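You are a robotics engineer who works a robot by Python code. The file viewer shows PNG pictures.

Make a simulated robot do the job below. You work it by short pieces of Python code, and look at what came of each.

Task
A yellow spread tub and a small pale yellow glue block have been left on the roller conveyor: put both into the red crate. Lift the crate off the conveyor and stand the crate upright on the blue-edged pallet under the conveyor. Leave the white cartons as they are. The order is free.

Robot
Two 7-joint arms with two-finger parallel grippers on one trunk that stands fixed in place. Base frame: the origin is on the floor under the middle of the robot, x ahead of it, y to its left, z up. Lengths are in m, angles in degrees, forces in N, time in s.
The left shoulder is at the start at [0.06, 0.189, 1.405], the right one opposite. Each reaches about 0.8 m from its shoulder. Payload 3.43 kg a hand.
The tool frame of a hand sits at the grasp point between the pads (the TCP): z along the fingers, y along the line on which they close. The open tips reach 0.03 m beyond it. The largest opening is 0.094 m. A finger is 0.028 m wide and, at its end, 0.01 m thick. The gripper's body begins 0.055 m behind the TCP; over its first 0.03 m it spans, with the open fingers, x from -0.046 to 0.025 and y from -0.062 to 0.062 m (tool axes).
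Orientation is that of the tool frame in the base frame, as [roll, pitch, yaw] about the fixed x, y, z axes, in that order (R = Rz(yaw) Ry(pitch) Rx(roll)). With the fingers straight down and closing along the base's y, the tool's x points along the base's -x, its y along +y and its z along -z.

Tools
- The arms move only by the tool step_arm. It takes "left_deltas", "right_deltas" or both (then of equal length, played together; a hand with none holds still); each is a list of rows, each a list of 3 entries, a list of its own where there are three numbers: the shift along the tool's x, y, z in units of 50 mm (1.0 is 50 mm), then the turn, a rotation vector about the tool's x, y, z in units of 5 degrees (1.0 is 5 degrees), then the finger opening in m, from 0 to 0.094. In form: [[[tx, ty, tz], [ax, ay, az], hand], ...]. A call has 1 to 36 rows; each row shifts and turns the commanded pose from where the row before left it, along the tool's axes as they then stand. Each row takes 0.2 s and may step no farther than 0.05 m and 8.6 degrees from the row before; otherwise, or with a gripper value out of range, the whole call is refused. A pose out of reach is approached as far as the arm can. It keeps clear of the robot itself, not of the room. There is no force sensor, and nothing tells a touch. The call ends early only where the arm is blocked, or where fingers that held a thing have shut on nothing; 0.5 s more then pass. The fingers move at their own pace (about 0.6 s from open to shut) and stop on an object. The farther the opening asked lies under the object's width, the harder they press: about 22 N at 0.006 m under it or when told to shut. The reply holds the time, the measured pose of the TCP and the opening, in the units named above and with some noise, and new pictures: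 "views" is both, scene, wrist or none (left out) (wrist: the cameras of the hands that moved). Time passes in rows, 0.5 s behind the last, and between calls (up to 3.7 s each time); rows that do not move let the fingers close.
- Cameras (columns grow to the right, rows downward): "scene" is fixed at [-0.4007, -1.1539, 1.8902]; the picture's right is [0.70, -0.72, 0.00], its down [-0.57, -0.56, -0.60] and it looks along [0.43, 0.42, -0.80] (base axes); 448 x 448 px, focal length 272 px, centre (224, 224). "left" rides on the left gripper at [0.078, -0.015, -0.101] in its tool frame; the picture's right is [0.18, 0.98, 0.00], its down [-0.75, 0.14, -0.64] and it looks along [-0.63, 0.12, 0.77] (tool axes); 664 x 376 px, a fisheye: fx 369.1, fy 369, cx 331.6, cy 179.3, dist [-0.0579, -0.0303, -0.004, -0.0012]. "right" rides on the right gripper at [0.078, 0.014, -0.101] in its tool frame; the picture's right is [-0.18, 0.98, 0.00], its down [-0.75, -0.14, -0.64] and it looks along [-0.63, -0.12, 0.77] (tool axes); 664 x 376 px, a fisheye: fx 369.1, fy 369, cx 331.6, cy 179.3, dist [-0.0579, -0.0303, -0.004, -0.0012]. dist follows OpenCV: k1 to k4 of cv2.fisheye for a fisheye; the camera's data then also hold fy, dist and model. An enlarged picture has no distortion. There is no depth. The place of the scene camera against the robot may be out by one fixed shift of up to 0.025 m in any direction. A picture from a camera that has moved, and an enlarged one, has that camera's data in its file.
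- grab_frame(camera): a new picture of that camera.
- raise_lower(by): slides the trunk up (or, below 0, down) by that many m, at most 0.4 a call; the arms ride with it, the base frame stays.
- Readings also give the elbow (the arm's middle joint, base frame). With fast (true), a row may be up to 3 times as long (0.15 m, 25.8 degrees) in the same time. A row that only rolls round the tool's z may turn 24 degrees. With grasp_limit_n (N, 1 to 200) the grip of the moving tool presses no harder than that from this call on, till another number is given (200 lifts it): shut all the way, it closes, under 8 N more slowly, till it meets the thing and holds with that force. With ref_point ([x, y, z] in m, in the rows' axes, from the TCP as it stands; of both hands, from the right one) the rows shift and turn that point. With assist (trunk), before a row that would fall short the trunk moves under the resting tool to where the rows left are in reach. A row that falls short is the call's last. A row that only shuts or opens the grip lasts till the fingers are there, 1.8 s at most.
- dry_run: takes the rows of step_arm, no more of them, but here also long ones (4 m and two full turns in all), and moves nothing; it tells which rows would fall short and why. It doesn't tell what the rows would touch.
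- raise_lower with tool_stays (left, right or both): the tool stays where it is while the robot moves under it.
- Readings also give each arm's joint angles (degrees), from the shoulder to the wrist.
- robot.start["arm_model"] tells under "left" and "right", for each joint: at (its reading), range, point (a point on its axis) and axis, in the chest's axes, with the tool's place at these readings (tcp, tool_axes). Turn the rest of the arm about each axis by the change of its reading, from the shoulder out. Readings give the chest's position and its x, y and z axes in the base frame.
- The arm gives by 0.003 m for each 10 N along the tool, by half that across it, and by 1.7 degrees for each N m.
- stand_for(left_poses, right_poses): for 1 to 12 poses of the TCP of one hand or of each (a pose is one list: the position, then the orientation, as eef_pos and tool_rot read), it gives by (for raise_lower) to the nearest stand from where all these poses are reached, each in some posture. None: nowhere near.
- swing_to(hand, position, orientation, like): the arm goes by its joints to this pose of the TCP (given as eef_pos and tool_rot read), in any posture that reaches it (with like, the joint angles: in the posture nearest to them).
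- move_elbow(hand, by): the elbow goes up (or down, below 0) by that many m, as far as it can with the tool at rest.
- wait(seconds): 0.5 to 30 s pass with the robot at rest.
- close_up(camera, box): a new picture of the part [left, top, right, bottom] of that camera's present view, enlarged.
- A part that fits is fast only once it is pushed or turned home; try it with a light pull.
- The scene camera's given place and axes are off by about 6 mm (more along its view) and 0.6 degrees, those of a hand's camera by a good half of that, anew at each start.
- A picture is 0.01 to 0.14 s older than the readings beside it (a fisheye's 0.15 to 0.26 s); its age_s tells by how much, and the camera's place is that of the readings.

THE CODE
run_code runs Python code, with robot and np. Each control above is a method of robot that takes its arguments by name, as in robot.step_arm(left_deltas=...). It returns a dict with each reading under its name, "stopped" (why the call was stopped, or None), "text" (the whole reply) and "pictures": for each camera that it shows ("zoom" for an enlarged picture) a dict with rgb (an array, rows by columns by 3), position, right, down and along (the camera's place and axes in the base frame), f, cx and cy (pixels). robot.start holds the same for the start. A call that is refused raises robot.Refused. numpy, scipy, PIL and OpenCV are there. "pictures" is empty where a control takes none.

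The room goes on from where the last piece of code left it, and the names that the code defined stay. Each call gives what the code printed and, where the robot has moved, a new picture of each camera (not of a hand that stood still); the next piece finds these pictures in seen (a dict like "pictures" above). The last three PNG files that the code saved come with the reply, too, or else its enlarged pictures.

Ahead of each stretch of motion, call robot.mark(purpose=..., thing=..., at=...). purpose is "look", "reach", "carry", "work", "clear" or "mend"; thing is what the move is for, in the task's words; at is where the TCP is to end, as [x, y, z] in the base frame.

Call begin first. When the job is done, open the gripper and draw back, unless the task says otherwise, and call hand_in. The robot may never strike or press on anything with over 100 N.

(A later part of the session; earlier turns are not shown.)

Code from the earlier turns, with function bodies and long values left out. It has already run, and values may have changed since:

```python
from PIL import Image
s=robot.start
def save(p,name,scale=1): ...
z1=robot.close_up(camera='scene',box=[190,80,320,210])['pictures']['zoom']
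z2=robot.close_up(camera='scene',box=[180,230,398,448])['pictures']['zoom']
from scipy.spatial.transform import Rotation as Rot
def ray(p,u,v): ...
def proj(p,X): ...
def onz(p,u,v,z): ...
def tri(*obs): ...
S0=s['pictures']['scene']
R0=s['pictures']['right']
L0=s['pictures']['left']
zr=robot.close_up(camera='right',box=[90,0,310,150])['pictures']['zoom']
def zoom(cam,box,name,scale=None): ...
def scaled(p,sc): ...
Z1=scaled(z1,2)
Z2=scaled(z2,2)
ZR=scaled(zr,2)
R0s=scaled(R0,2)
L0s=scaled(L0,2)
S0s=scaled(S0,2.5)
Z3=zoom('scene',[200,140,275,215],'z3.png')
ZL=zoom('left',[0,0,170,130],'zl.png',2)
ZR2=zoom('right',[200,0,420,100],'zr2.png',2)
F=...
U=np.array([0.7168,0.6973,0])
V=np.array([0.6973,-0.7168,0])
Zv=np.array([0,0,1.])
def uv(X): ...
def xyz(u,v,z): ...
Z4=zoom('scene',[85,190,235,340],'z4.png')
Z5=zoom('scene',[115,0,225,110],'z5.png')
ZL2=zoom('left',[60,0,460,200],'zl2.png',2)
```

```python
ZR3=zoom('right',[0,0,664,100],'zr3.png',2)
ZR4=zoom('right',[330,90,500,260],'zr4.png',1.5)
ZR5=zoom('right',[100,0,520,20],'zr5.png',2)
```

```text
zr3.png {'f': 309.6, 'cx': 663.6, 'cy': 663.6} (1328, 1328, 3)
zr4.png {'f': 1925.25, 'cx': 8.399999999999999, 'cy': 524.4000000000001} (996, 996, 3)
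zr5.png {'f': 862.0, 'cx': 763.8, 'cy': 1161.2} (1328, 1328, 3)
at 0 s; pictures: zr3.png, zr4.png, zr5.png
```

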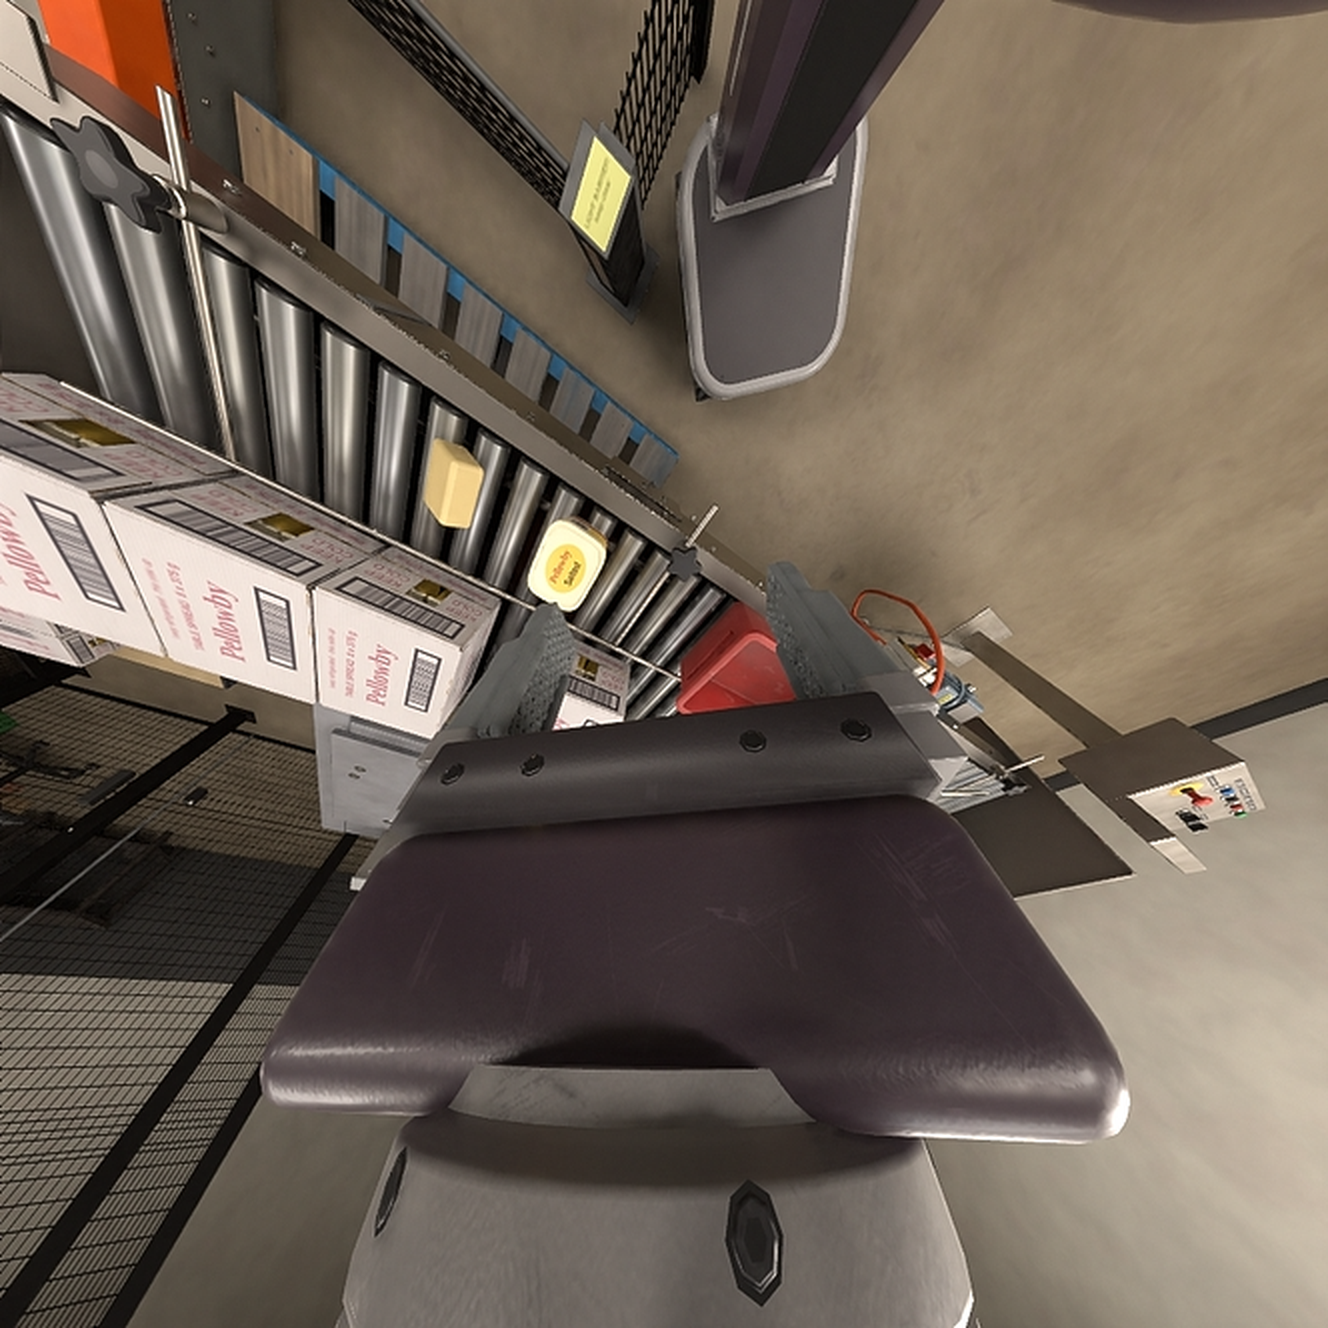

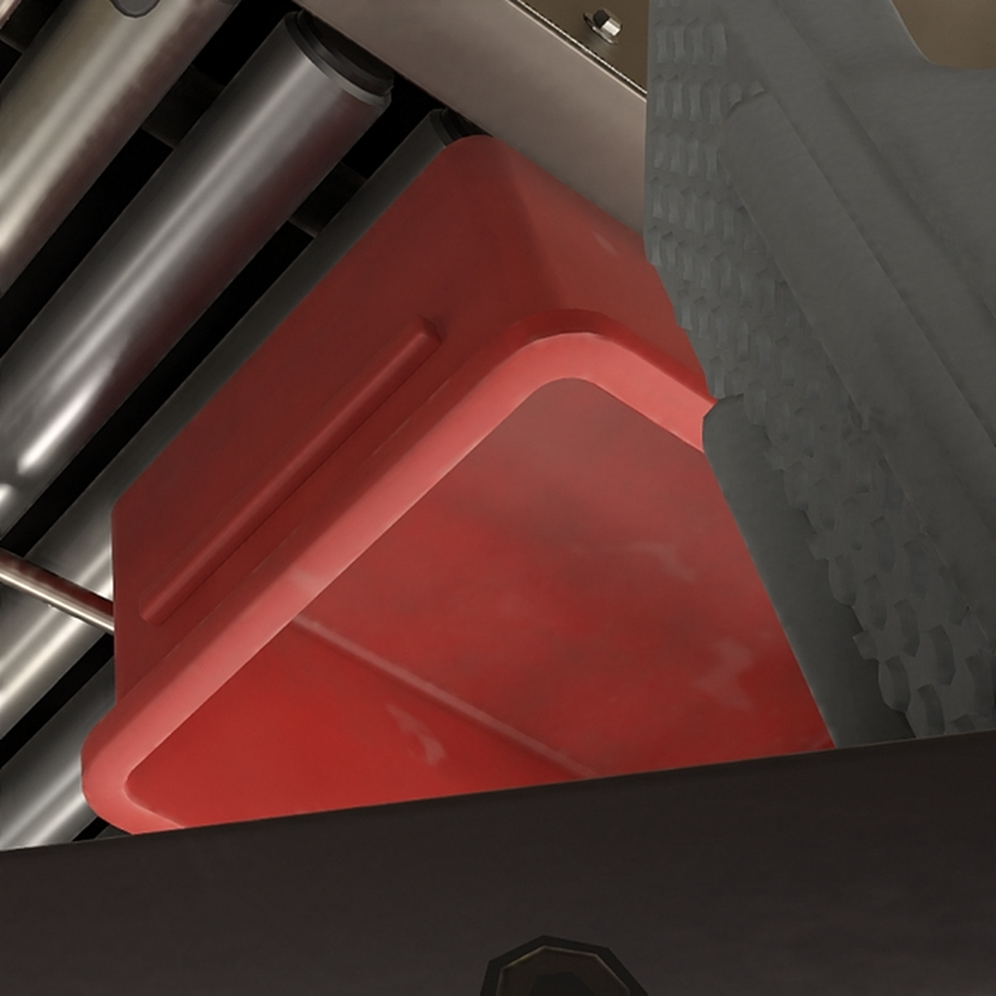

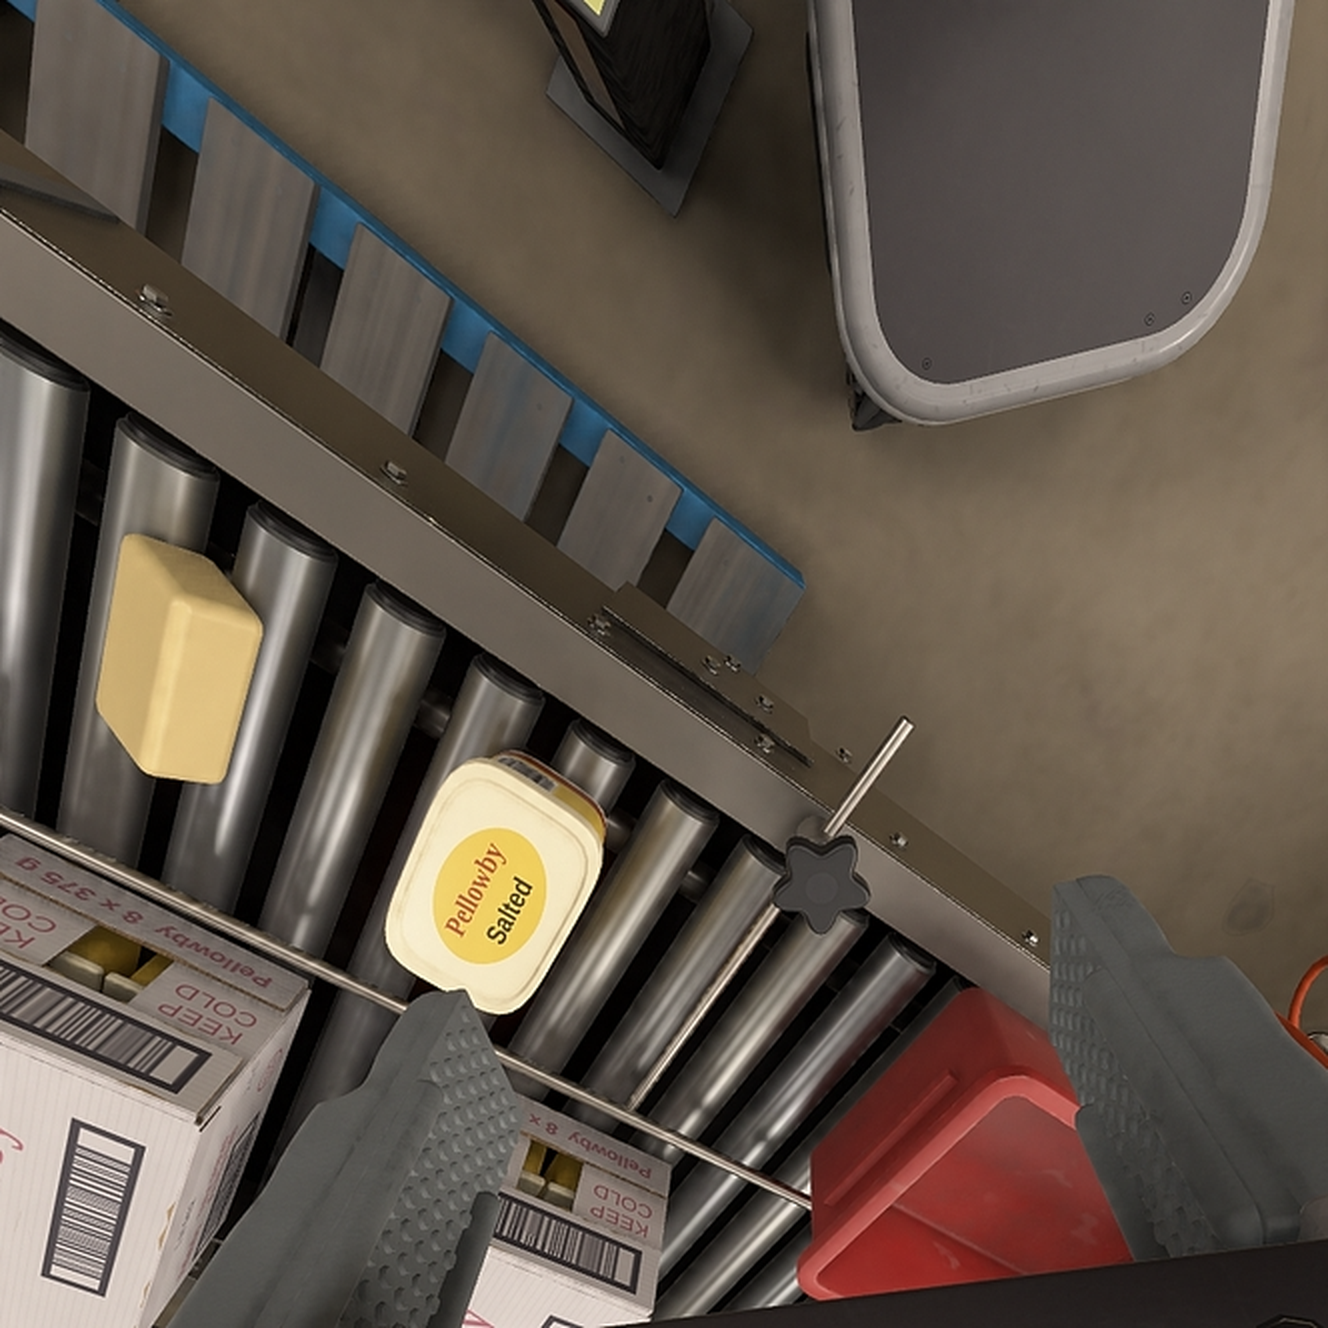

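```python
from scipy.optimize import least_squares
for z in (Z1,Z2,Z3,Z4,Z5,S0,S0s): z['cam']='scene'
for z in (ZR,ZR2,ZR3,ZR4,ZR5,R0,R0s): z['cam']='right'
for z in (ZL,ZL2,L0,L0s): z['cam']='left'
G={k:F[k] for k in ('knob','rodend','rodj','label','S')}
G.update({'s1a':[(ZR5,804,587),(ZL,1277,943)],'s1b':[(ZR5,716,519),(ZL,1212,859)],
's2a':[(ZR5,682,490),(ZL,1191,827)],'s2b':[(ZR5,609,430),(ZL,1138,751)],
's3a':[(ZR5,572,398),(ZL,1114,710)],'s3b':[(ZR5,492,333),(ZL,1055,624)],
's4a':[(ZR5,450,297),(ZL,1020,574)],'s4b':[(ZR5,359,223),(ZL,948,470),(Z2,133,338)],
's5a':[(ZR5,315,183),(ZL,910,412),(Z2,131,366)],'s5b':[(ZR5,211,98),(ZL,825,282),(Z2,130,433)],
's6a':[(ZR5,166,58),(ZL,780,213),(Z2,129,464)],'s6b':[(ZL,667,52),(Z2,128,539)],
's8a':[(ZR3,319,160),(Z2,123,693)],'s8b':[(ZR3,235,91),(Z2,122,821)],
'postlab1':[(Z4,537,418),(ZR3,601,252)],'postlab2':[(Z4,437,418),(ZR3,630,175)],'postlab3':[(Z4,428,483),(ZR3,596,136)],'postlab4':[(Z4,531,482),(ZR3,571,217)],
'postfoot':[(Z4,615,569),(ZR5,676,214),(ZL,1243,618)],
'knob2':[(Z4,745,262),(ZR3,97,172)],'rodend2':[(Z4,661,303),(ZR3,163,90)],
'cartonA':[(Z1,543,558),(ZR,440,1180)],
'cartonB':[(Z1,509,316),(ZL2,228,928)],
'hndl1':[(Z1,222,337),(ZR4,428,333)],'hndl2':[(Z1,375,336),(ZR4,150,617)],
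})
known=[(Z5,717,852,[0.2736,-0.3101-0.057,1.3032]),(Z5,580,775,[0.2736,-0.3101+0.047,1.3032]),(Z5,364,550,[0.2854,-0.0276-0.057,1.3518]),(Z5,249,491,[0.2854,-0.0276+0.047,1.3518])]
CAL={'scene':np.zeros(6),'right':np.zeros(6),'left':np.zeros(6)}
def corr(p,cal=None):
    c=(cal or CAL)[p['cam']]
    Rm=np.array([p['right'],p['down'],p['along']]).T
    q=dict(p); q['position']=np.array(p['position'])+Rm@c[:3]
    R2=Rm@Rot.from_rotvec(c[3:]).as_matrix()
    q['right'],q['down'],q['along']=R2.T
    return q
def BA(G,known,extra=None):
    keys=list(G)
    x0=np.concatenate([CAL['scene'],CAL['right'],CAL['left']]+[tri(*G[k])[0] for k in keys])
    def res(x):
        cal={'scene':x[:6],'right':x[6:12],'left':x[12:18]}
        r=list(x[:3]/0.018)+list(x[3:6]/np.radians(0.45))+list(x[6:9]/0.0025)+list(x[9:12]/np.radians(0.3))+list(x[12:15]/0.0025)+list(x[15:18]/np.radians(0.3))
        cache={}
        def C(p):
            if id(p) not in cache: cache[id(p)]=corr(p,cal)
            return cache[id(p)]
        P={}
        for i,k in enumerate(keys):
            X=x[18+3*i:21+3*i];P[k]=X
            for p,u,v in G[k]: r+=list((proj(C(p),X)-[u,v])/2.0)
        for p,u,v,X in known: r+=list((proj(C(p),X)-[u,v])/4.0)
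        if extra: r+=extra(P)
        return np.array(r)
    o=least_squares(res,x0,loss='soft_l1')
    x=o.x
    CAL.update({'scene':x[:6],'right':x[6:12],'left':x[12:18]})
    print('cost',o.cost,'max',np.abs(o.fun).max())
    for k in CAL: print(k,CAL[k][:3],np.degrees(CAL[k][3:]))
    return {k:x[18+3*i:21+3*i] for i,k in enumerate(keys)}
def extra(P):
    zs=np.array([P[k][2] for k in P if k[0]=='s' and k[1].isdigit()])
    return list((zs-zs.mean())/0.004)+[(P['postfoot'][2]-0.008)/0.005,(P['knob'][2]-P['knob2'][2])/0.002,(P['rodend'][2]-P['rodj'][2])/0.002,(P['rodend'][2]-P['rodend2'][2])/0.002]
P=BA(G,known,extra)
for k in P: print(k,uv(P[k]))
```

```text
cost 25.919984552829053 max 2.3071346202918903
scene [ 0.008  -0.0036  0.0053] [-0.3812 -0.9695 -0.1241]
right [-0.0003  0.0032  0.0031] [-0.2366 -0.2495  0.0532]
left [-0.0045 -0.0008  0.0013] [-0.3137 -0.3    -0.0468]
knob [0.0588 0.4763 1.0174]
rodend [0.0572 0.4002 0.9652]
rodj [0.0627 0.6911 0.9638]
label [-0.0746  0.5814  1.0075]
S [-0.0625  0.5985  1.0072]
s1a [0.0617 0.4425 0.1428]
s1b [-0.0684  0.4497  0.144 ]
s2a [-0.1143  0.4495  0.1433]
s2b [-0.2117  0.4514  0.1438]
s3a [-0.2581  0.4498  0.1431]
s3b [-0.3526  0.4518  0.143 ]
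s4a [-0.4016  0.4522  0.1438]
s4b [-0.4977  0.4542  0.1434]
s5a [-0.5427  0.4524  0.1454]
s5b [-0.6404  0.4535  0.1433]
s6a [-0.6838  0.4533  0.1441]
s6b [-0.7837  0.4564  0.1441]
s8a [-0.9651  0.4577  0.1389]
s8b [-1.1022  0.4602  0.1456]
postlab1 [-0.2916  0.2362  0.4557]
postlab2 [-0.2903  0.1335  0.4525]
postlab3 [-0.3591  0.1337  0.4461]
postlab4 [-0.3594  0.2356  0.4498]
postfoot [-0.254   0.2539  0.007 ]
knob2 [-0.4873  0.4849  1.0175]
rodend2 [-0.4859  0.4222  0.9655]
cartonA [-0.1454  0.7323  1.088 ]
cartonB [0.1169 0.7305 1.0893]
hndl1 [0.185  0.5199 1.0248]
hndl2 [0.1871 0.639  1.0248]
at 0 s; pictures: none, as the robot has not moved
```

```python
U=np.array([1,1,0])/np.sqrt(2);V=np.array([1,-1,0])/np.sqrt(2)
def T(*obs):
    X,e=tri(*[(corr(p),u,v) for p,u,v in obs]); return uv(X),e
def OZ(p,u,v,z): return uv(onz(corr(p),u,v,z))
def OV(p,u,v,vv):
    o,d=ray(corr(p),u,v); return uv(o+d*(vv-o@V)/(d@V))
def OU(p,u,v,uu):
    o,d=ray(corr(p),u,v); return uv(o+d*(uu-o@U)/(d@U))
for k in P: print(k,uv(P[k]))
for k in ('blk_tl','blk_tr','blk_bl','blk_br'): print(k,T(*F[k]),T(*F[k][:2]))
print('blk far l',T((ZR,549,325),(ZL,497,678)),'far r',T((ZR,483,593),(ZL,452,797)))
print('crate inner near-left',T((Z1,189,279),(ZR4,570,379)))
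print('crate inner near-right',T((Z1,412,278),(ZR4,128,788),(ZL2,432,938)))
print('crate inner far-left',T((Z1,192,95),(ZL2,897,1073)))
print('crate outer far-left',T((Z1,178,90),(ZL2,914,1075)))
print('crate bottom near-left',T((Z1,194,410),(ZR4,475,137)))
print('crate bottom near-right',T((Z1,402,408),(ZR4,112,512)))
print('crate in floor far right',T((Z1,386,217),(ZL2,766,1050)))
Z6=zoom('scene',[200,80,275,155],'z6.png');Z6['cam']='scene'
```

```text
knob [0.0522 0.4771 1.0174]
rodend [0.0517 0.4009 0.9652]
rodj [0.0531 0.6918 0.9638]
label [-0.0827  0.5803  1.0075]
S [-0.0707  0.5975  1.0072]
s1a [0.0556 0.4433 0.1428]
s1b [-0.0746  0.4487  0.144 ]
s2a [-0.1205  0.4478  0.1433]
s2b [-0.2179  0.4484  0.1438]
s3a [-0.2643  0.4462  0.1431]
s3b [-0.3588  0.4469  0.143 ]
s4a [-0.4078  0.4466  0.1438]
s4b [-0.5039  0.4472  0.1434]
s5a [-0.5489  0.4449  0.1454]
s5b [-0.6465  0.4446  0.1433]
s6a [-0.69    0.4439  0.1441]
s6b [-0.7899  0.4456  0.1441]
s8a [-0.9713  0.4443  0.1389]
s8b [-1.1084  0.4449  0.1456]
postlab1 [-0.2948  0.2321  0.4557]
postlab2 [-0.2921  0.1295  0.4525]
postlab3 [-0.3609  0.1287  0.4461]
postlab4 [-0.3626  0.2306  0.4498]
postfoot [-0.2575  0.2504  0.007 ]
knob2 [-0.4939  0.4781  1.0175]
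rodend2 [-0.4917  0.4155  0.9655]
cartonA [-0.1554  0.7302  1.088 ]
cartonB [0.1068 0.7321 1.0893]
hndl1 [0.1778 0.5224 1.0248]
hndl2 [0.1783 0.6415 1.0248]
blk_tl (array([-0.2445,  0.5405,  0.9934]), [0.0035, 0.0037, 0.0071]) (array([-0.2461,  0.5377,  0.9918]), [0.0002, 0.0002])
blk_tr (array([-0.2456,  0.6234,  0.9895]), [0.0008, 0.0003, 0.0009]) (array([-0.2452,  0.6238,  0.9894]), [0.0004, 0.0004])
blk_bl (array([-0.2844,  0.5391,  0.9591]), [0.002, 0.0001, 0.0019]) (array([-0.2848,  0.5384,  0.9586]), [0.0011, 0.0011])
blk_br (array([-0.2859,  0.6234,  0.9578]), [0.0003, 0.0002, 0.0002]) (array([-0.2858,  0.6235,  0.9578]), [0.0002, 0.0002])
blk far l (array([-0.2244,  0.541 ,  0.9613]), [0.001, 0.001]) far r (array([-0.2249,  0.6244,  0.9599]), [0.0004, 0.0004])
crate inner near-left (array([0.1905, 0.4975, 1.0659]), [0.0015, 0.0015])
crate inner near-right (array([0.1863, 0.6668, 1.0674]), [0.0011, 0.0005, 0.0015])
crate inner far-left (array([0.4542, 0.4975, 1.0694]), [0.0009, 0.0009])
crate outer far-left (array([0.4605, 0.4862, 1.0713]), [0.0, 0.0])
crate bottom near-left (array([0.1896, 0.4981, 0.9494]), [0.0011, 0.0011])
crate bottom near-right (array([0.1859, 0.6657, 0.9509]), [0.0017, 0.0017])
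crate in floor far right (array([0.4561, 0.6665, 0.9547]), [0.0015, 0.0015])
z6.png {'f': 3254.4, 'cx': 286.8, 'cy': 1720.4} (896, 896, 3)
at 0 s; pictures: z6.png
```

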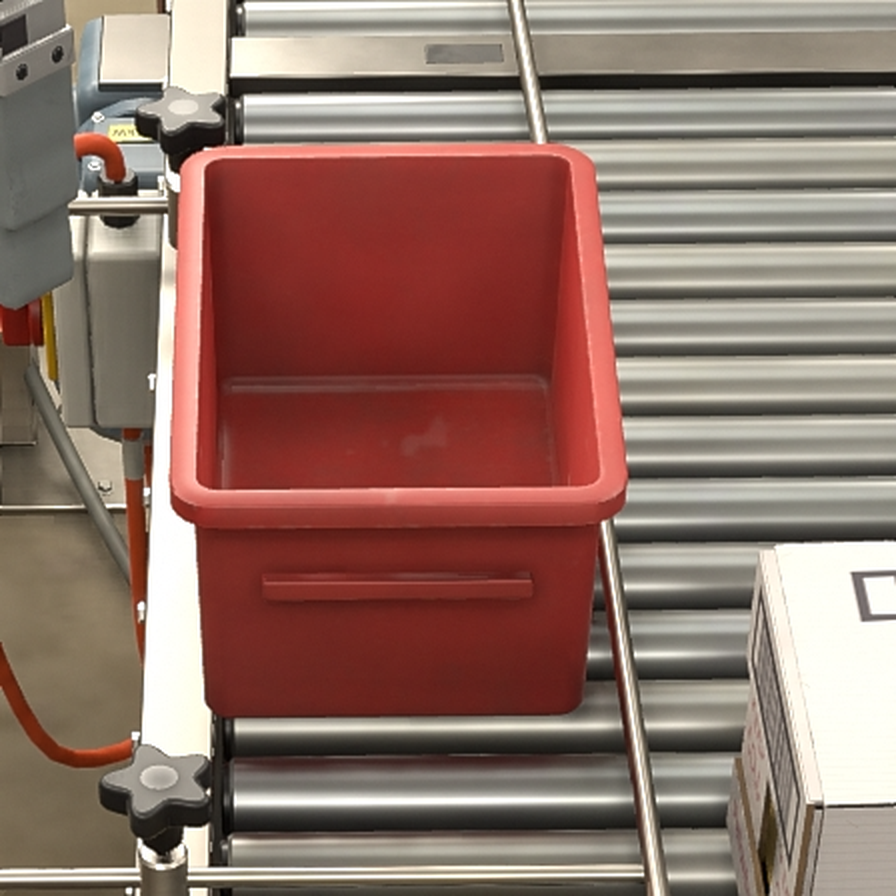

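```python
for n,(u,v) in {'outer near':(400,504),'inner near':(400,488),'inner far':(390,156),'outer far':(390,144),'outer left':(174,330),'inner left':(200,330),'inner right':(586,330),'outer right':(613,330)}.items():
    print(n,OZ(Z6,u,v,1.068))
print('rim bottom',OU(Z6,400,527,0.172),'bottom',OU(Z6,400,715,0.183))
print('tub')
for n,(u,v) in {'near':(410,364),'far':(410,214),'left':(253,290),'right':(568,290)}.items(): print(n,OZ(Z3,u,v,1.0075))
for n,(u,v) in {'near':(803,730),'far':(1079,862),'left':(1050,612),'right':(850,948)}.items(): print('R',n,OZ(ZR,u,v,1.0075))
print('lid bottom',OU(Z3,410,379,-0.128),'tub bottom',OZ(Z3,410,456,0.948))
print('frame top',OZ(ZR5,0,207,0.945),OZ(ZR5,1048,968,0.945),OZ(Z3,107,860,0.945),OZ(Z3,193,860,0.945))
print('frame bottom',OV(ZR5,0,130,0.458),OV(ZR5,1048,912,0.458),OV(ZL,262,0,0.458),OV(ZL2,700,570,0.458))
print('plate',T((ZR2,500,137),(ZL2,436,221)),T((ZR2,903,440),(ZL2,610,437)),T((ZR2,447,198),(ZL2,337,215)))
print('frame end',OV(Z4,722,580,0.458),OV(Z4,733,655,0.458))
print('fence foot',OZ(Z4,250,642,0), 'top',OU(Z4,108,450,OZ(Z4,250,642,0)[0]+0.02))
print('base')
for a,b in [((Z4,578,263),(ZR5,927,364)),((Z4,475,161),(ZR5,1150,319)),((Z4,455,148),(ZR5,1187,297))]:
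    X,e=T(a,b);print(X,xyz(*X),e)
```

```text
outer near [0.1723 0.5822 1.068 ]
inner near [0.1843 0.5825 1.068 ]
inner far [0.4647 0.584  1.068 ]
outer far [0.476  0.5842 1.068 ]
outer left [0.3123 0.4815 1.068 ]
inner left [0.312  0.4935 1.068 ]
inner right [0.308  0.6706 1.068 ]
outer right [0.3077 0.683  1.068 ]
rim bottom [0.172  0.5824 1.057 ] bottom [0.183  0.5843 0.9516]
tub
near [-0.1262  0.5804  1.0075]
far [-0.0364  0.5826  1.0075]
left [-0.0818  0.5183  1.0075]
right [-0.0839  0.6449  1.0075]
R near [-0.1235  0.585   1.0075]
R far [-0.0392  0.5773  1.0075]
R left [-0.0783  0.5146  1.0075]
R right [-0.0869  0.6455  1.0075]
lid bottom [-0.128   0.5804  1.0012] tub bottom [-0.116   0.5817  0.948 ]
frame top [-0.3479  0.46    0.945 ] [0.2205 0.4619 0.945 ] [-0.3258  0.4635  0.945 ] [-0.3262  0.4956  0.945 ]
frame bottom [-0.4142  0.458   0.8333] [0.261 0.458 0.819] [-0.4541  0.458   0.8079] [0.1368 0.458  0.8257]
plate (array([-0.1005,  0.4589,  0.781 ]), [0.0002, 0.0002]) (array([0.0393, 0.4569, 0.7934]), [0.0011, 0.0011]) (array([-0.1003,  0.4598,  0.884 ]), [0.0001, 0.0001])
frame end [-0.6543  0.458   0.8815] [-0.6581  0.458   0.7591]
fence foot [-0.3454 -0.1828  0.    ] top [-0.3254 -0.193   0.4524]
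base
[0.0367 0.2139 0.2468] [ 0.1772 -0.1253  0.2468] [0.0002, 0.0002]
[0.1972 0.0663 0.2467] [0.1863 0.0925 0.2467] [0.0003, 0.0003]
[0.2129 0.0389 0.2543] [0.1781 0.123  0.2543] [0.0013, 0.0013]
at 0 s; pictures: none, as the robot has not moved
```

```python
from scipy.spatial.transform import Slerp
AM=s['arm_model']
def fk(side,q,chestz=1.4043):
    m=AM[side];pts=[np.array(p,float) for p in m['point']]+[np.array(m['tcp'],float)]
    axs=[np.array(a,float)/np.linalg.norm(a) for a in m['axis']];R=np.array(m['tool_axes'],float).T
    for i in range(7):
        Q=Rot.from_rotvec(axs[i]*np.radians(q[i]-m['at'][i])).as_matrix()
        for j in range(i+1,8): pts[j]=pts[i]+Q@(pts[j]-pts[i])
        for j in range(i+1,7): axs[j]=Q@axs[j]
        R=Q@R
    return np.array(pts)+[0.0004,-0.0012,chestz],R
def ik(side,p,R,q0,chestz=1.4043):
    rg=np.array(AM[side]['range']);q0=np.clip(np.array(q0,float),rg[:,0]+.01,rg[:,1]-.01)
    def f(q):
        pts,Rq=fk(side,q,chestz)
        return np.concatenate([(pts[-1]-p)*1000,np.degrees(Rot.from_matrix(Rq.T@R).as_rotvec())*3,(q-q0)*0.01])
    o=least_squares(f,q0,bounds=(rg[:,0],rg[:,1]))
    return o.x,np.linalg.norm(o.fun[:6])
def Rxz(x,z):
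    z=np.array(z,float);z/=np.linalg.norm(z);x=np.array(x,float);x=x-z*(x@z);x/=np.linalg.norm(x)
    return np.array([x,np.cross(z,x),z]).T
def Rm(e): return Rot.from_euler('xyz',e,degrees=True).as_matrix()
def eul(R): return Rot.from_matrix(R).as_euler('xyz',degrees=True)
def rot(ax,deg): return Rot.from_rotvec(np.array(ax)*np.radians(deg)).as_matrix()
R_tub=Rxz(-V,-Zv); R_v=Rxz(-U,-Zv)
def R_blk(t): return Rxz(-U,U*np.sin(np.radians(t))-Zv*np.cos(np.radians(t)))
def R_cr(t): return Rxz(-U,-V*np.sin(np.radians(t))-Zv*np.cos(np.radians(t)))
q=s['right_joint angles']
for n,p,R,cz in [('tub',xyz(-0.082,0.581,1.0),R_tub,1.404),('tub over crate',xyz(0.28,0.57,1.16),R_tub,1.404),('tub in',xyz(0.28,0.57,1.005),R_tub,1.404),
  ('blk',xyz(-0.265,0.581,0.972),R_blk(37),1.404),('blk20',xyz(-0.265,0.581,0.972),R_blk(20),1.404),('blk over',xyz(0.37,0.575,1.13),R_blk(0),1.404),('blk in',xyz(0.38,0.575,0.985),R_blk(0),1.404),
  ('crate pre',xyz(0.315,0.488,1.12),R_cr(0),1.404),('crate',xyz(0.315,0.488,1.035),R_cr(0),1.404),('crate8',xyz(0.315,0.488,1.035),R_cr(8),1.404),('lift',xyz(0.315,0.488,1.08),R_cr(8),1.404),('back',xyz(0.28,0.21,1.08),R_cr(8),1.404),
  ('low',xyz(0.28,0.21,0.42),R_cr(8),0.46),('place',xyz(-0.15,0.49,0.23),R_cr(8),0.46),('place',xyz(-0.15,0.49,0.23),R_cr(8),0.55)]:
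    q,e=ik('right',p,R,q,cz);pts,_=fk('right',q,cz)
    print(n,np.round(q),round(e,2),'elbow',uv(pts[3]),'wrist',uv(pts[5]))
Z7=zoom('scene',[50,40,170,160],'z7.png');Z7['cam']='scene'
r=robot.dry_run(right_deltas=[[[0,0,1],[0,0,0],0.094]]);print(r)
```

```text
tub [44. 66. 15. 85.  0. 14.  1.] 0.01 elbow [-0.0842  0.483   1.4595] wrist [-0.0819  0.581   1.205 ]
tub over crate [ 2. 67. -2. 62.  0. 53. 43.] 0.01 elbow [0.1179 0.3977 1.5008] wrist [0.28   0.5699 1.365 ]
tub in [ 2. 92. -3. 43.  0. 48. 43.] 0.0 elbow [0.1267 0.4071 1.366 ] wrist [0.2801 0.5699 1.21  ]
blk [  81.  100.   -5.   48. -148.  -65.   32.] 0.01 elbow [-0.2759  0.4274  1.331 ] wrist [-0.3884  0.5809  1.1357]
blk20 [  76.   86.    1.   66. -153.  -41.   37.] 0.0 elbow [-0.2557  0.4489  1.3896] wrist [-0.3352  0.5809  1.1646]
blk over [   0.   88.  -12.   42. -164.  -58.  127.] 45.23 elbow [0.1338 0.4045 1.4186] wrist [0.3141 0.5879 1.3278]
blk in [  -1.  107.  -12.   29. -164.  -46.  126.] 54.83 elbow [0.129  0.3899 1.3108] wrist [0.3041 0.5603 1.1896]
crate pre [  -4.   70.  -12.   85. -164.  -35.  126.] 29.54 elbow [0.1361 0.3745 1.514 ] wrist [0.2807 0.5012 1.3206]
crate [  -4.   83.  -12.   77. -164.  -30.  126.] 26.47 elbow [0.1502 0.3836 1.4455] wrist [0.2834 0.4984 1.2371]
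crate8 [  -3.   87.  -12.   66. -164.  -44.  127.] 16.54 elbow [0.1477 0.3897 1.4226] wrist [0.2956 0.5223 1.2358]
lift [  -3.   80.  -12.   72. -164.  -45.  127.] 17.36 elbow [0.1438 0.3871 1.4617] wrist [0.2951 0.5233 1.2803]
back [ -35.   58.    0.  110. -148.  -15.  139.] 0.0 elbow [0.1933 0.2237 1.5412] wrist [0.2799 0.2386 1.283 ]
low [ -33.   25.  -12.  114. -164.  -55.  158.] 15.92 elbow [0.0397 0.2042 0.7525] wrist [0.2716 0.255  0.6183]
place [  59.   46.  -12.  132. -164.  -20.   61.] 24.17 elbow [-0.1465  0.4003  0.6837] wrist [-0.1707  0.4987  0.4305]
place [  57.   62.  -12.  126. -164.  -10.   62.] 14.98 elbow [-0.1513  0.4537  0.7001] wrist [-0.1625  0.5055  0.4326]
z7.png {'f': 2034.0, 'cx': 1299.2, 'cy': 1373.8} (896, 896, 3)
{'stopped': None, 'text': 'every row is in reach', 'every row is in reach': '', 'pictures': {}}
at 0 s; pictures: scene, z7.png
```

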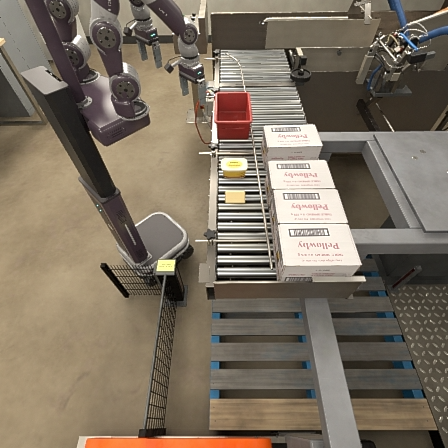

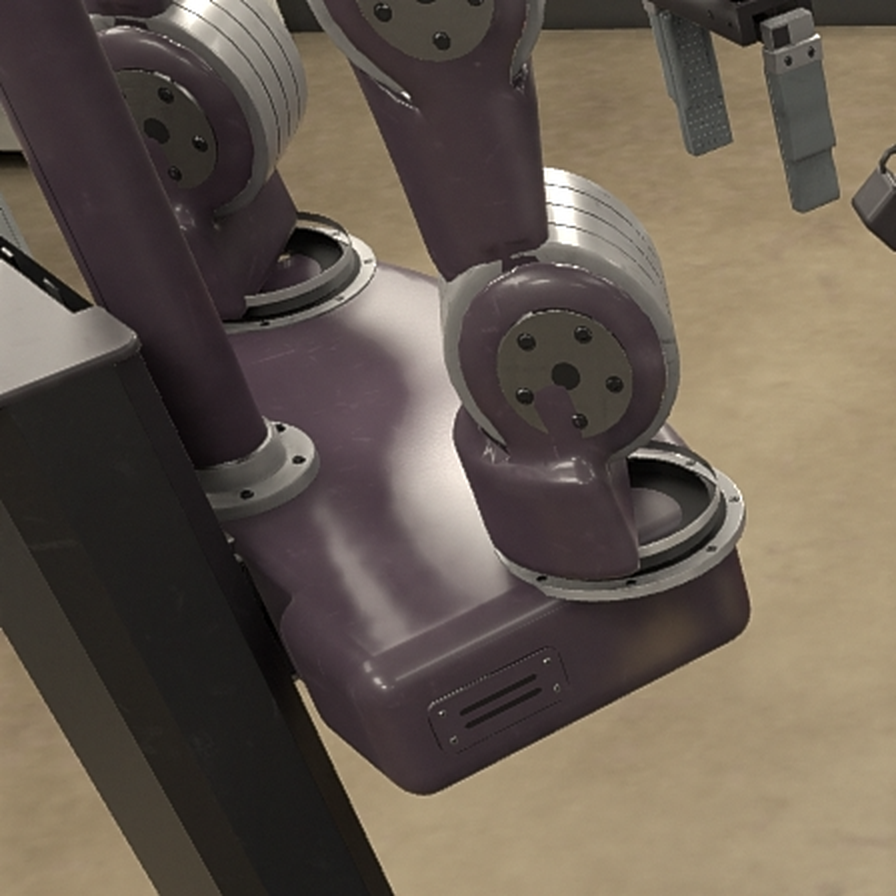

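```python
for n,(u,v) in {'rear right top':(378,680),'rear top2':(285,622),'front right':(735,545)}.items():
    X=OZ(Z7,u,v,1.295);print(n,X,xyz(*X))
X=OZ(Z7,378,680,1.295);print('bottom',OU(Z7,425,793,X[0]))
for n,(u,v) in {'a':(543,415),'b':(433,415),'c':(421,505),'d':(537,505),'e':(416,436),'f':(409,496)}.items(): print('post',n,OZ(Z4,u,v,0.451))
print('base front',xyz(*OZ(ZR5,1050,400,0.22)),xyz(*OZ(ZR5,860,428,0.06)),xyz(*OZ(Z4,650,360,0.06)))
print('cam',proj(corr(Z5),R0['position']))
Z8=zoom('scene',[170,70,250,150],'z8.png');Z8['cam']='scene'
ZL3=zoom('left',[330,110,480,260],'zl3.png',1.5);ZL3['cam']='left'
ZR6=zoom('right',[500,90,640,240],'zr6.png',1.5);ZR6['cam']='right'
```

```text
rear right top [-0.2241  0.0829  1.295 ] [-0.0998 -0.2171  1.295 ]
rear top2 [-0.174   0.0222  1.295 ] [-0.1073 -0.1387  1.295 ]
front right [-0.1093  0.2398  1.295 ] [ 0.0923 -0.2468  1.295 ]
bottom [-0.2241  0.082   1.2278]
post a [-0.2889  0.2359  0.451 ]
post b [-0.288   0.1249  0.451 ]
post c [-0.3871  0.1275  0.451 ]
post d [-0.388   0.2403  0.451 ]
post e [-0.3116  0.1113  0.451 ]
post f [-0.3774  0.1144  0.451 ]
base front [0.2294 0.0038 0.22  ] [ 0.2158 -0.1824  0.06  ] [ 0.2088 -0.194   0.06  ]
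cam [455.4818 577.5389]
z8.png {'f': 3051.0, 'cx': 604.8, 'cy': 1724.8} (896, 896, 3)
zl3.png {'f': 2242.8, 'cx': 9.899999999999999, 'cy': 458.70000000000005} (996, 996, 3)
zr6.png {'f': 1200.4499999999998, 'cx': -599.25, 'cy': 576.9000000000001} (996, 996, 3)
at 0 s; pictures: z8.png, zl3.png, zr6.png
```

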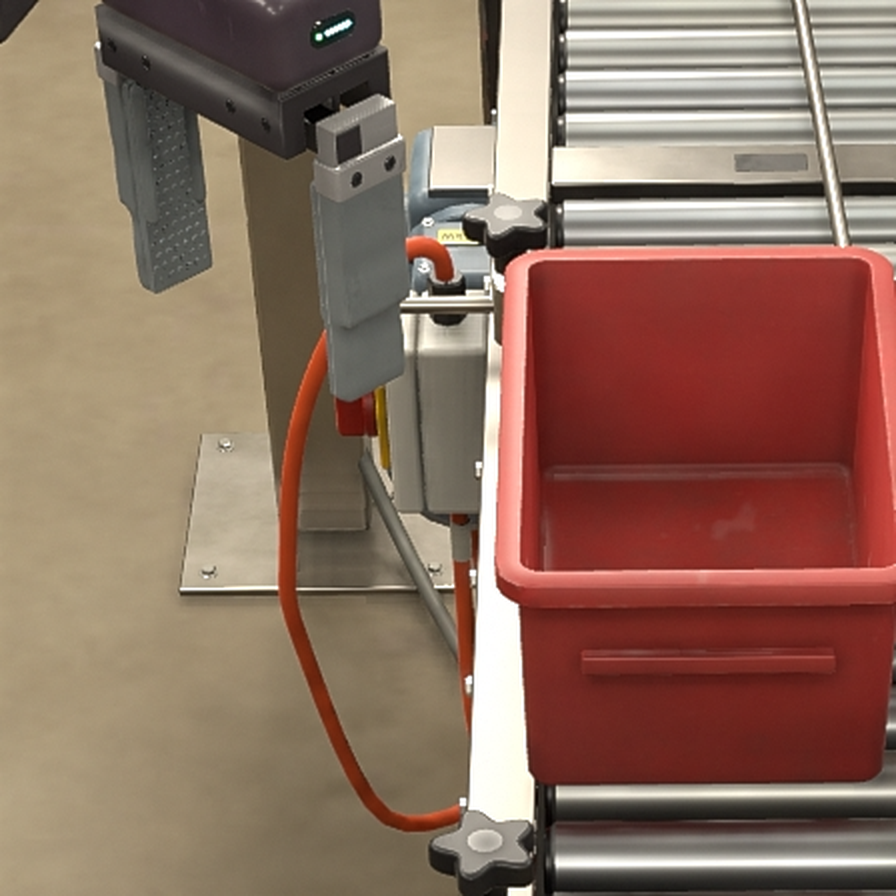

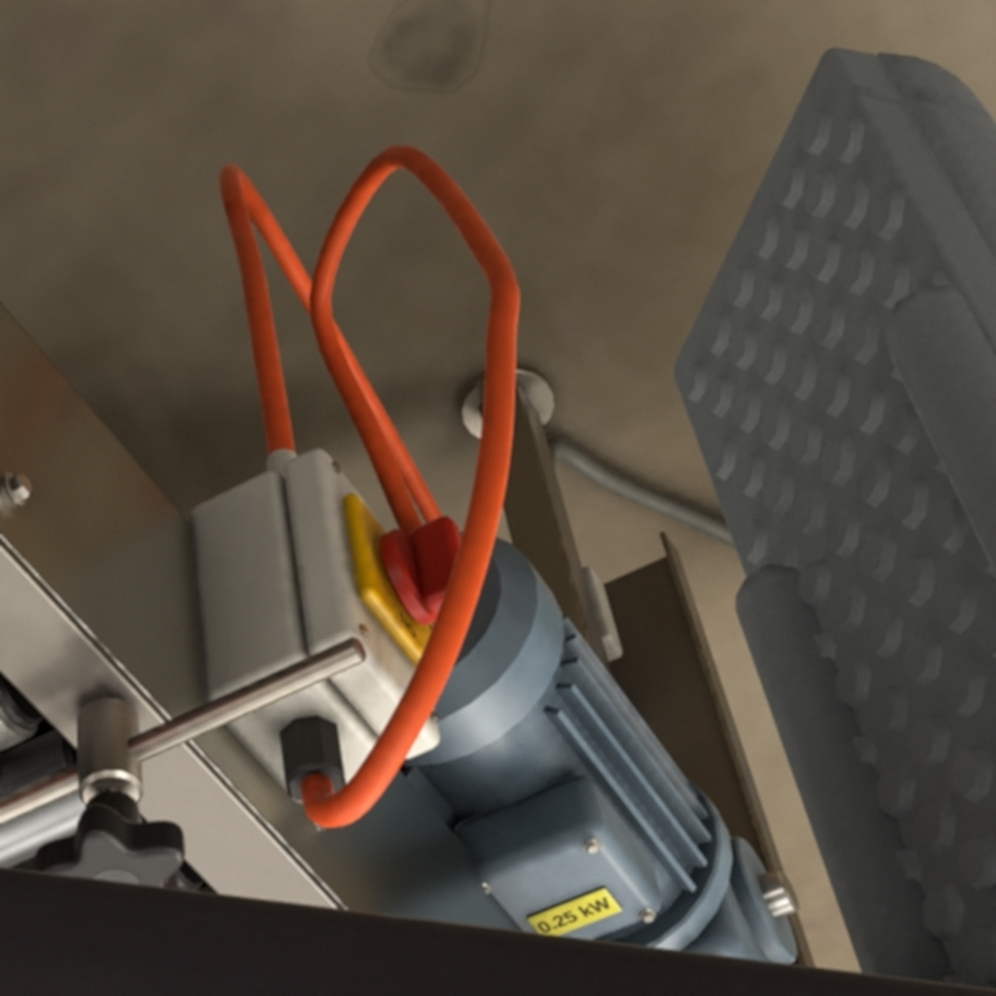

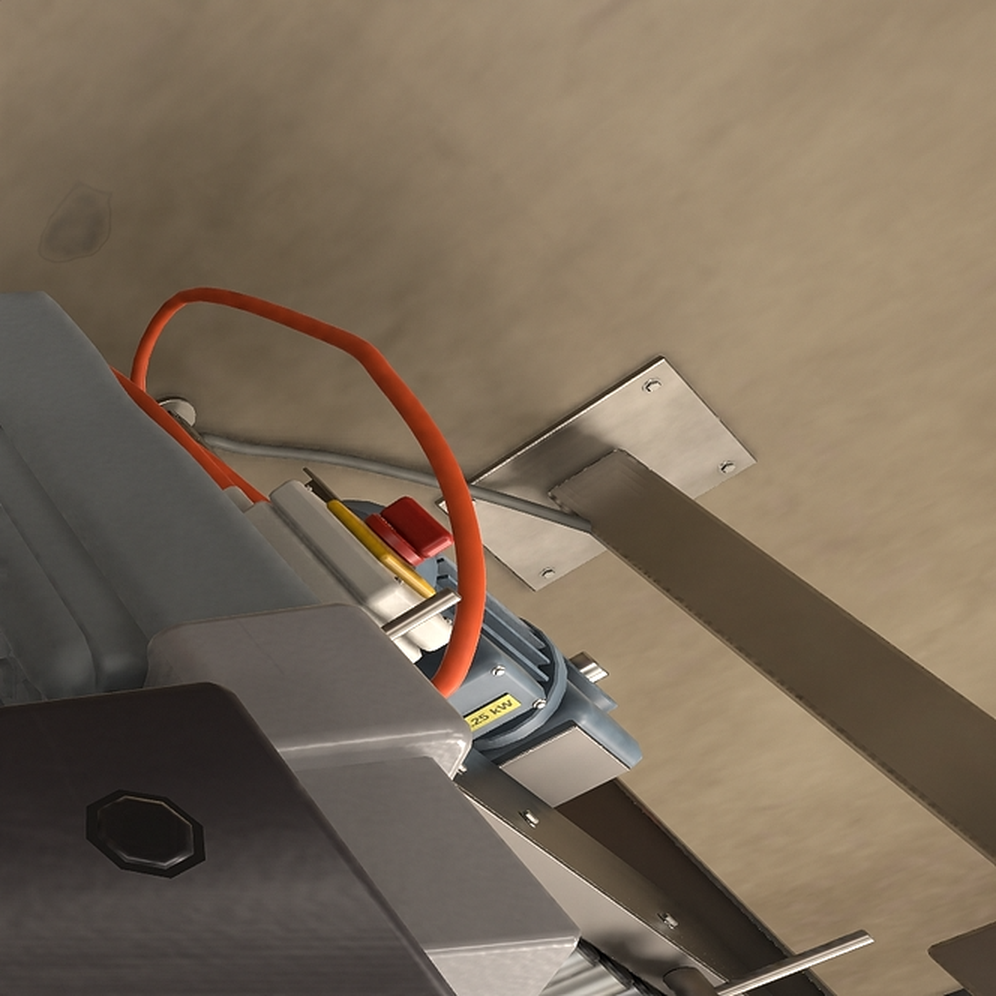

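```python
print('cable kink',T((Z8,290,600),(ZL3,505,285),(ZR6,362,348)))
print('cable low',T((Z8,405,822),(ZL3,400,155),(ZR6,190,295)))
print('rod3 end',T((ZL3,358,652),(ZR6,455,597)))
print('switch',T((Z8,348,432),(ZL3,440,525),(ZR6,403,502)))
print('leg foot',T((ZL3,508,405),(ZR6,175,412)),OZ(ZL3,508,405,0.01))
print('cable2 low',OV(ZL3,232,170,0.42))
CMD={'right':[np.array(s['right_eef_pos']),Rm(s['right_tool_rot']),0.094],'left':[np.array(s['left_eef_pos']),Rm(s['left_tool_rot']),0.094]}
def path(side,wps,n=None,vmax=0.042,wmax=8.0,blend=0.04,start=None):
    """wps: list of (p,R,grip). Rounded corners, eased speed. Gives list of poses."""
    W=[list(start or CMD[side])]+[list(w) for w in wps]
    c=[0]
    for a,b in zip(W[:-1],W[1:]):
        c.append(c[-1]+max(np.linalg.norm(b[0]-a[0])/vmax,np.degrees(Rot.from_matrix(a[1].T@b[1]).magnitude())/wmax,1e-3))
    c=np.array(c);sl=Slerp(c,Rot.from_matrix([w[1] for w in W]));PP=np.array([w[0] for w in W]);gg=[w[2] for w in W]
    def lin(t): 
        t=min(max(t,0),c[-1]);return np.array([np.interp(t,c,PP[:,k]) for k in range(3)]),sl(t)
    def at(t):
        for i in range(1,len(c)-1):
            b=min(blend/vmax,(c[i]-c[i-1])/2,(c[i+1]-c[i])/2)
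            if abs(t-c[i])<b:
                w=(t-c[i]+b)/(2*b);p1,r1=lin(c[i]-b+w*b);p2,r2=lin(c[i]+w*b)
                return p1*(1-w)+p2*w,(r1*Rot.from_rotvec((r1.inv()*r2).as_rotvec()*w)).as_matrix()
        p,r=lin(t);return p,r.as_matrix()
    N=n or int(np.ceil(c[-1]+2))
    w=np.minimum(1,np.minimum(np.arange(1,N+1),np.arange(N,0,-1))/3.0);ts=np.cumsum(w)/w.sum()*c[-1]
    return [(*at(t),float(np.interp(t,c,gg))) for t in ts]
def rows(side,poses,start=None):
    p,R,_=start or CMD[side];out=[]
    for p2,R2,g in poses:
        out.append([[float(x) for x in R.T@(p2-p)/0.05],[float(x) for x in np.degrees(Rot.from_matrix(R.T@R2).as_rotvec())/5],float(min(0.094,max(0,g)))]);p,R=p2,R2
    return out
LAST=dict(s)
def report(r):
    global LAST;LAST=r
    print('stopped',r['stopped'],'t',r['time_s'],'chest',r['chest position'])
    for sd in ('left','right'):
        p=np.array(r[sd+'_eef_pos']);R=Rm(r[sd+'_tool_rot'])
        print(sd,'uvz',uv(p),'err',uv(p-CMD[sd][0]),'roterr',np.round(uv(np.degrees(Rot.from_matrix(R@CMD[sd][1].T).as_rotvec())),2),'gap',r[sd+'_finger_gap'],'q',r[sd+'_joint angles'],'elbow',uv(np.array(r[sd+'_elbow'])))
def go(right=None,left=None,dry=False,**kw):
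    a={}
    if right: a['right_deltas']=rows('right',right)
    if left: a['left_deltas']=rows('left',left)
    if dry:
        print(len(right or left),'rows:',robot.dry_run(**a)['text']);return
    r=robot.step_arm(**a,**kw)
    if right: CMD['right']=list(right[-1])
    if left: CMD['left']=list(left[-1])
    report(r)
    if r['stopped']: print(r['text'])
    return r
def handcam(side,p,R):
    b=s['pictures'][side];p0=np.array(s[side+'_eef_pos']);R0_=Rm(s[side+'_tool_rot']);Q=R@R0_.T
    c={k:v for k,v in b.items() if k!='rgb'};c['position']=p+Q@(b['position']-p0)
    for k in ('right','down','along'): c[k]=Q@b[k]
    return c
# left parking pose
for psi,tilt in [(-40,0),(-35,20),(-45,25),(-60,30)]:
    RL=rot(Zv,psi)@rot([0,1,0],-tilt)@Rm([180,0,180]);pL=np.array([0.36,0.36,1.34])
    ql,e=ik('left',pL,RL,s['left_joint angles']);print(psi,tilt,np.round(ql),round(e,1))
    c=handcam('left',pL-[0,0,0.9],RL)
    print([tuple(np.round(proj(c,xyz(*X)))) for X in [(0,0.48,0.144),(0,0.68,0.144),(-0.3,0.48,0.144),(-0.15,0.5,0.45),(0,0.68,0.27)]])
```

```text
cable kink (array([0.6751, 0.3228, 0.7322]), [0.0032, 0.0028, 0.0006])
cable low (array([0.7426, 0.3738, 0.5064]), [0.0097, 0.0053, 0.0061])
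rod3 end (array([0.6034, 0.3817, 0.9685]), [0.0014, 0.0014])
switch (array([0.6753, 0.3705, 0.8486]), [0.0025, 0.0018, 0.0007])
leg foot (array([1.2691, 0.491 , 0.0716]), [0.0054, 0.0054]) [1.325 0.509 0.01 ]
cable2 low [0.6413 0.42   0.5997]
-40 0 [ 30.  17.  -1. 116.  -0.  48. -70.] 0.0
[(np.float64(41.0), np.float64(206.0)), (np.float64(63.0), np.float64(261.0)), (np.float64(-16.0), np.float64(177.0)), (np.float64(-23.0), np.float64(288.0)), (np.float64(48.0), np.float64(299.0))]
-35 20 [ 41.   9.   9. 117.  29.  43. -97.] 0.0
[(np.float64(37.0), np.float64(108.0)), (np.float64(57.0), np.float64(155.0)), (np.float64(-17.0), np.float64(95.0)), (np.float64(-30.0), np.float64(219.0)), (np.float64(41.0), np.float64(199.0))]
-45 25 [  44.   11.   11.  114.   34.   49. -113.] 0.0
[(np.float64(76.0), np.float64(114.0)), (np.float64(104.0), np.float64(156.0)), (np.float64(9.0), np.float64(109.0)), (np.float64(4.0), np.float64(232.0)), (np.float64(90.0), np.float64(200.0))]
-60 30 [  46.   26.  -12.  123.   35.   55. -129.] 6.7
[(np.float64(142.0), np.float64(121.0)), (np.float64(179.0), np.float64(156.0)), (np.float64(68.0), np.float64(126.0)), (np.float64(75.0), np.float64(244.0)), (np.float64(169.0), np.float64(201.0))]
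at 0 s; pictures: none, as the robot has not moved
```

```python
RL=rot(Zv,-52)@rot([0,1,0],-18)@Rm([180,0,180]);pL=np.array([0.35,0.35,1.32])
print(ik('left',pL,RL,s['left_joint angles']))
pr=path('right',[(xyz(-0.082,0.581,1.13),R_tub,0.094),(xyz(-0.082,0.581,1.052),R_tub,0.094)],n=13)
pl=path('left',[(pL,RL,0.094)],n=13)
d=robot.dry_run(right_deltas=rows('right',pr),left_deltas=rows('left',pl));print(d['text'])
if d['text']=='every row is in reach':
    robot.mark(purpose='reach',thing='yellow spread tub',at=[float(x) for x in xyz(-0.082,0.581,0.998)])
    r=go(pr,pl,views='none')
    A1=zoom('right',[190,0,490,260],'a1.png',2);A1['cam']='right'
    A2=zoom('right',[0,60,220,280],'a2.png',2);A2['cam']='right'
```

```text
(array([  40.0316,   11.7813,    9.8705,  116.8845,   25.7597,   45.1093,
       -110.9428]), np.float64(0.01325331194906886))
every row is in reach
stopped None t 3.6 chest [0.0024, -0.0005, 1.4034]
left uvz [ 0.4942 -0.0006  1.3218] err [-0.0008 -0.0006  0.0018] roterr [ 0.01 -0.09  0.17] gap 0.0939 q [40.4, 12.7, 7.4, 118.3, 25.8, 45.4, -111.1] elbow [ 0.2971 -0.0834  1.6948]
right uvz [-0.0826  0.5834  1.0517] err [-0.0006  0.0024 -0.0003] roterr [ 0. -0. -0.] gap 0.094 q [43.9, 55.0, 19.5, 88.0, 0.0, 17.5, 1.1] elbow [-0.0844  0.4673  1.5064]
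a1.png {'f': 1350.6, 'cx': 619.2, 'cy': 901.4} (1328, 1328, 3)
a2.png {'f': 910.0, 'cx': 1613.0, 'cy': 721.4} (1328, 1328, 3)
at 4 s; pictures: scene, right, left, a1.png, a2.png
```

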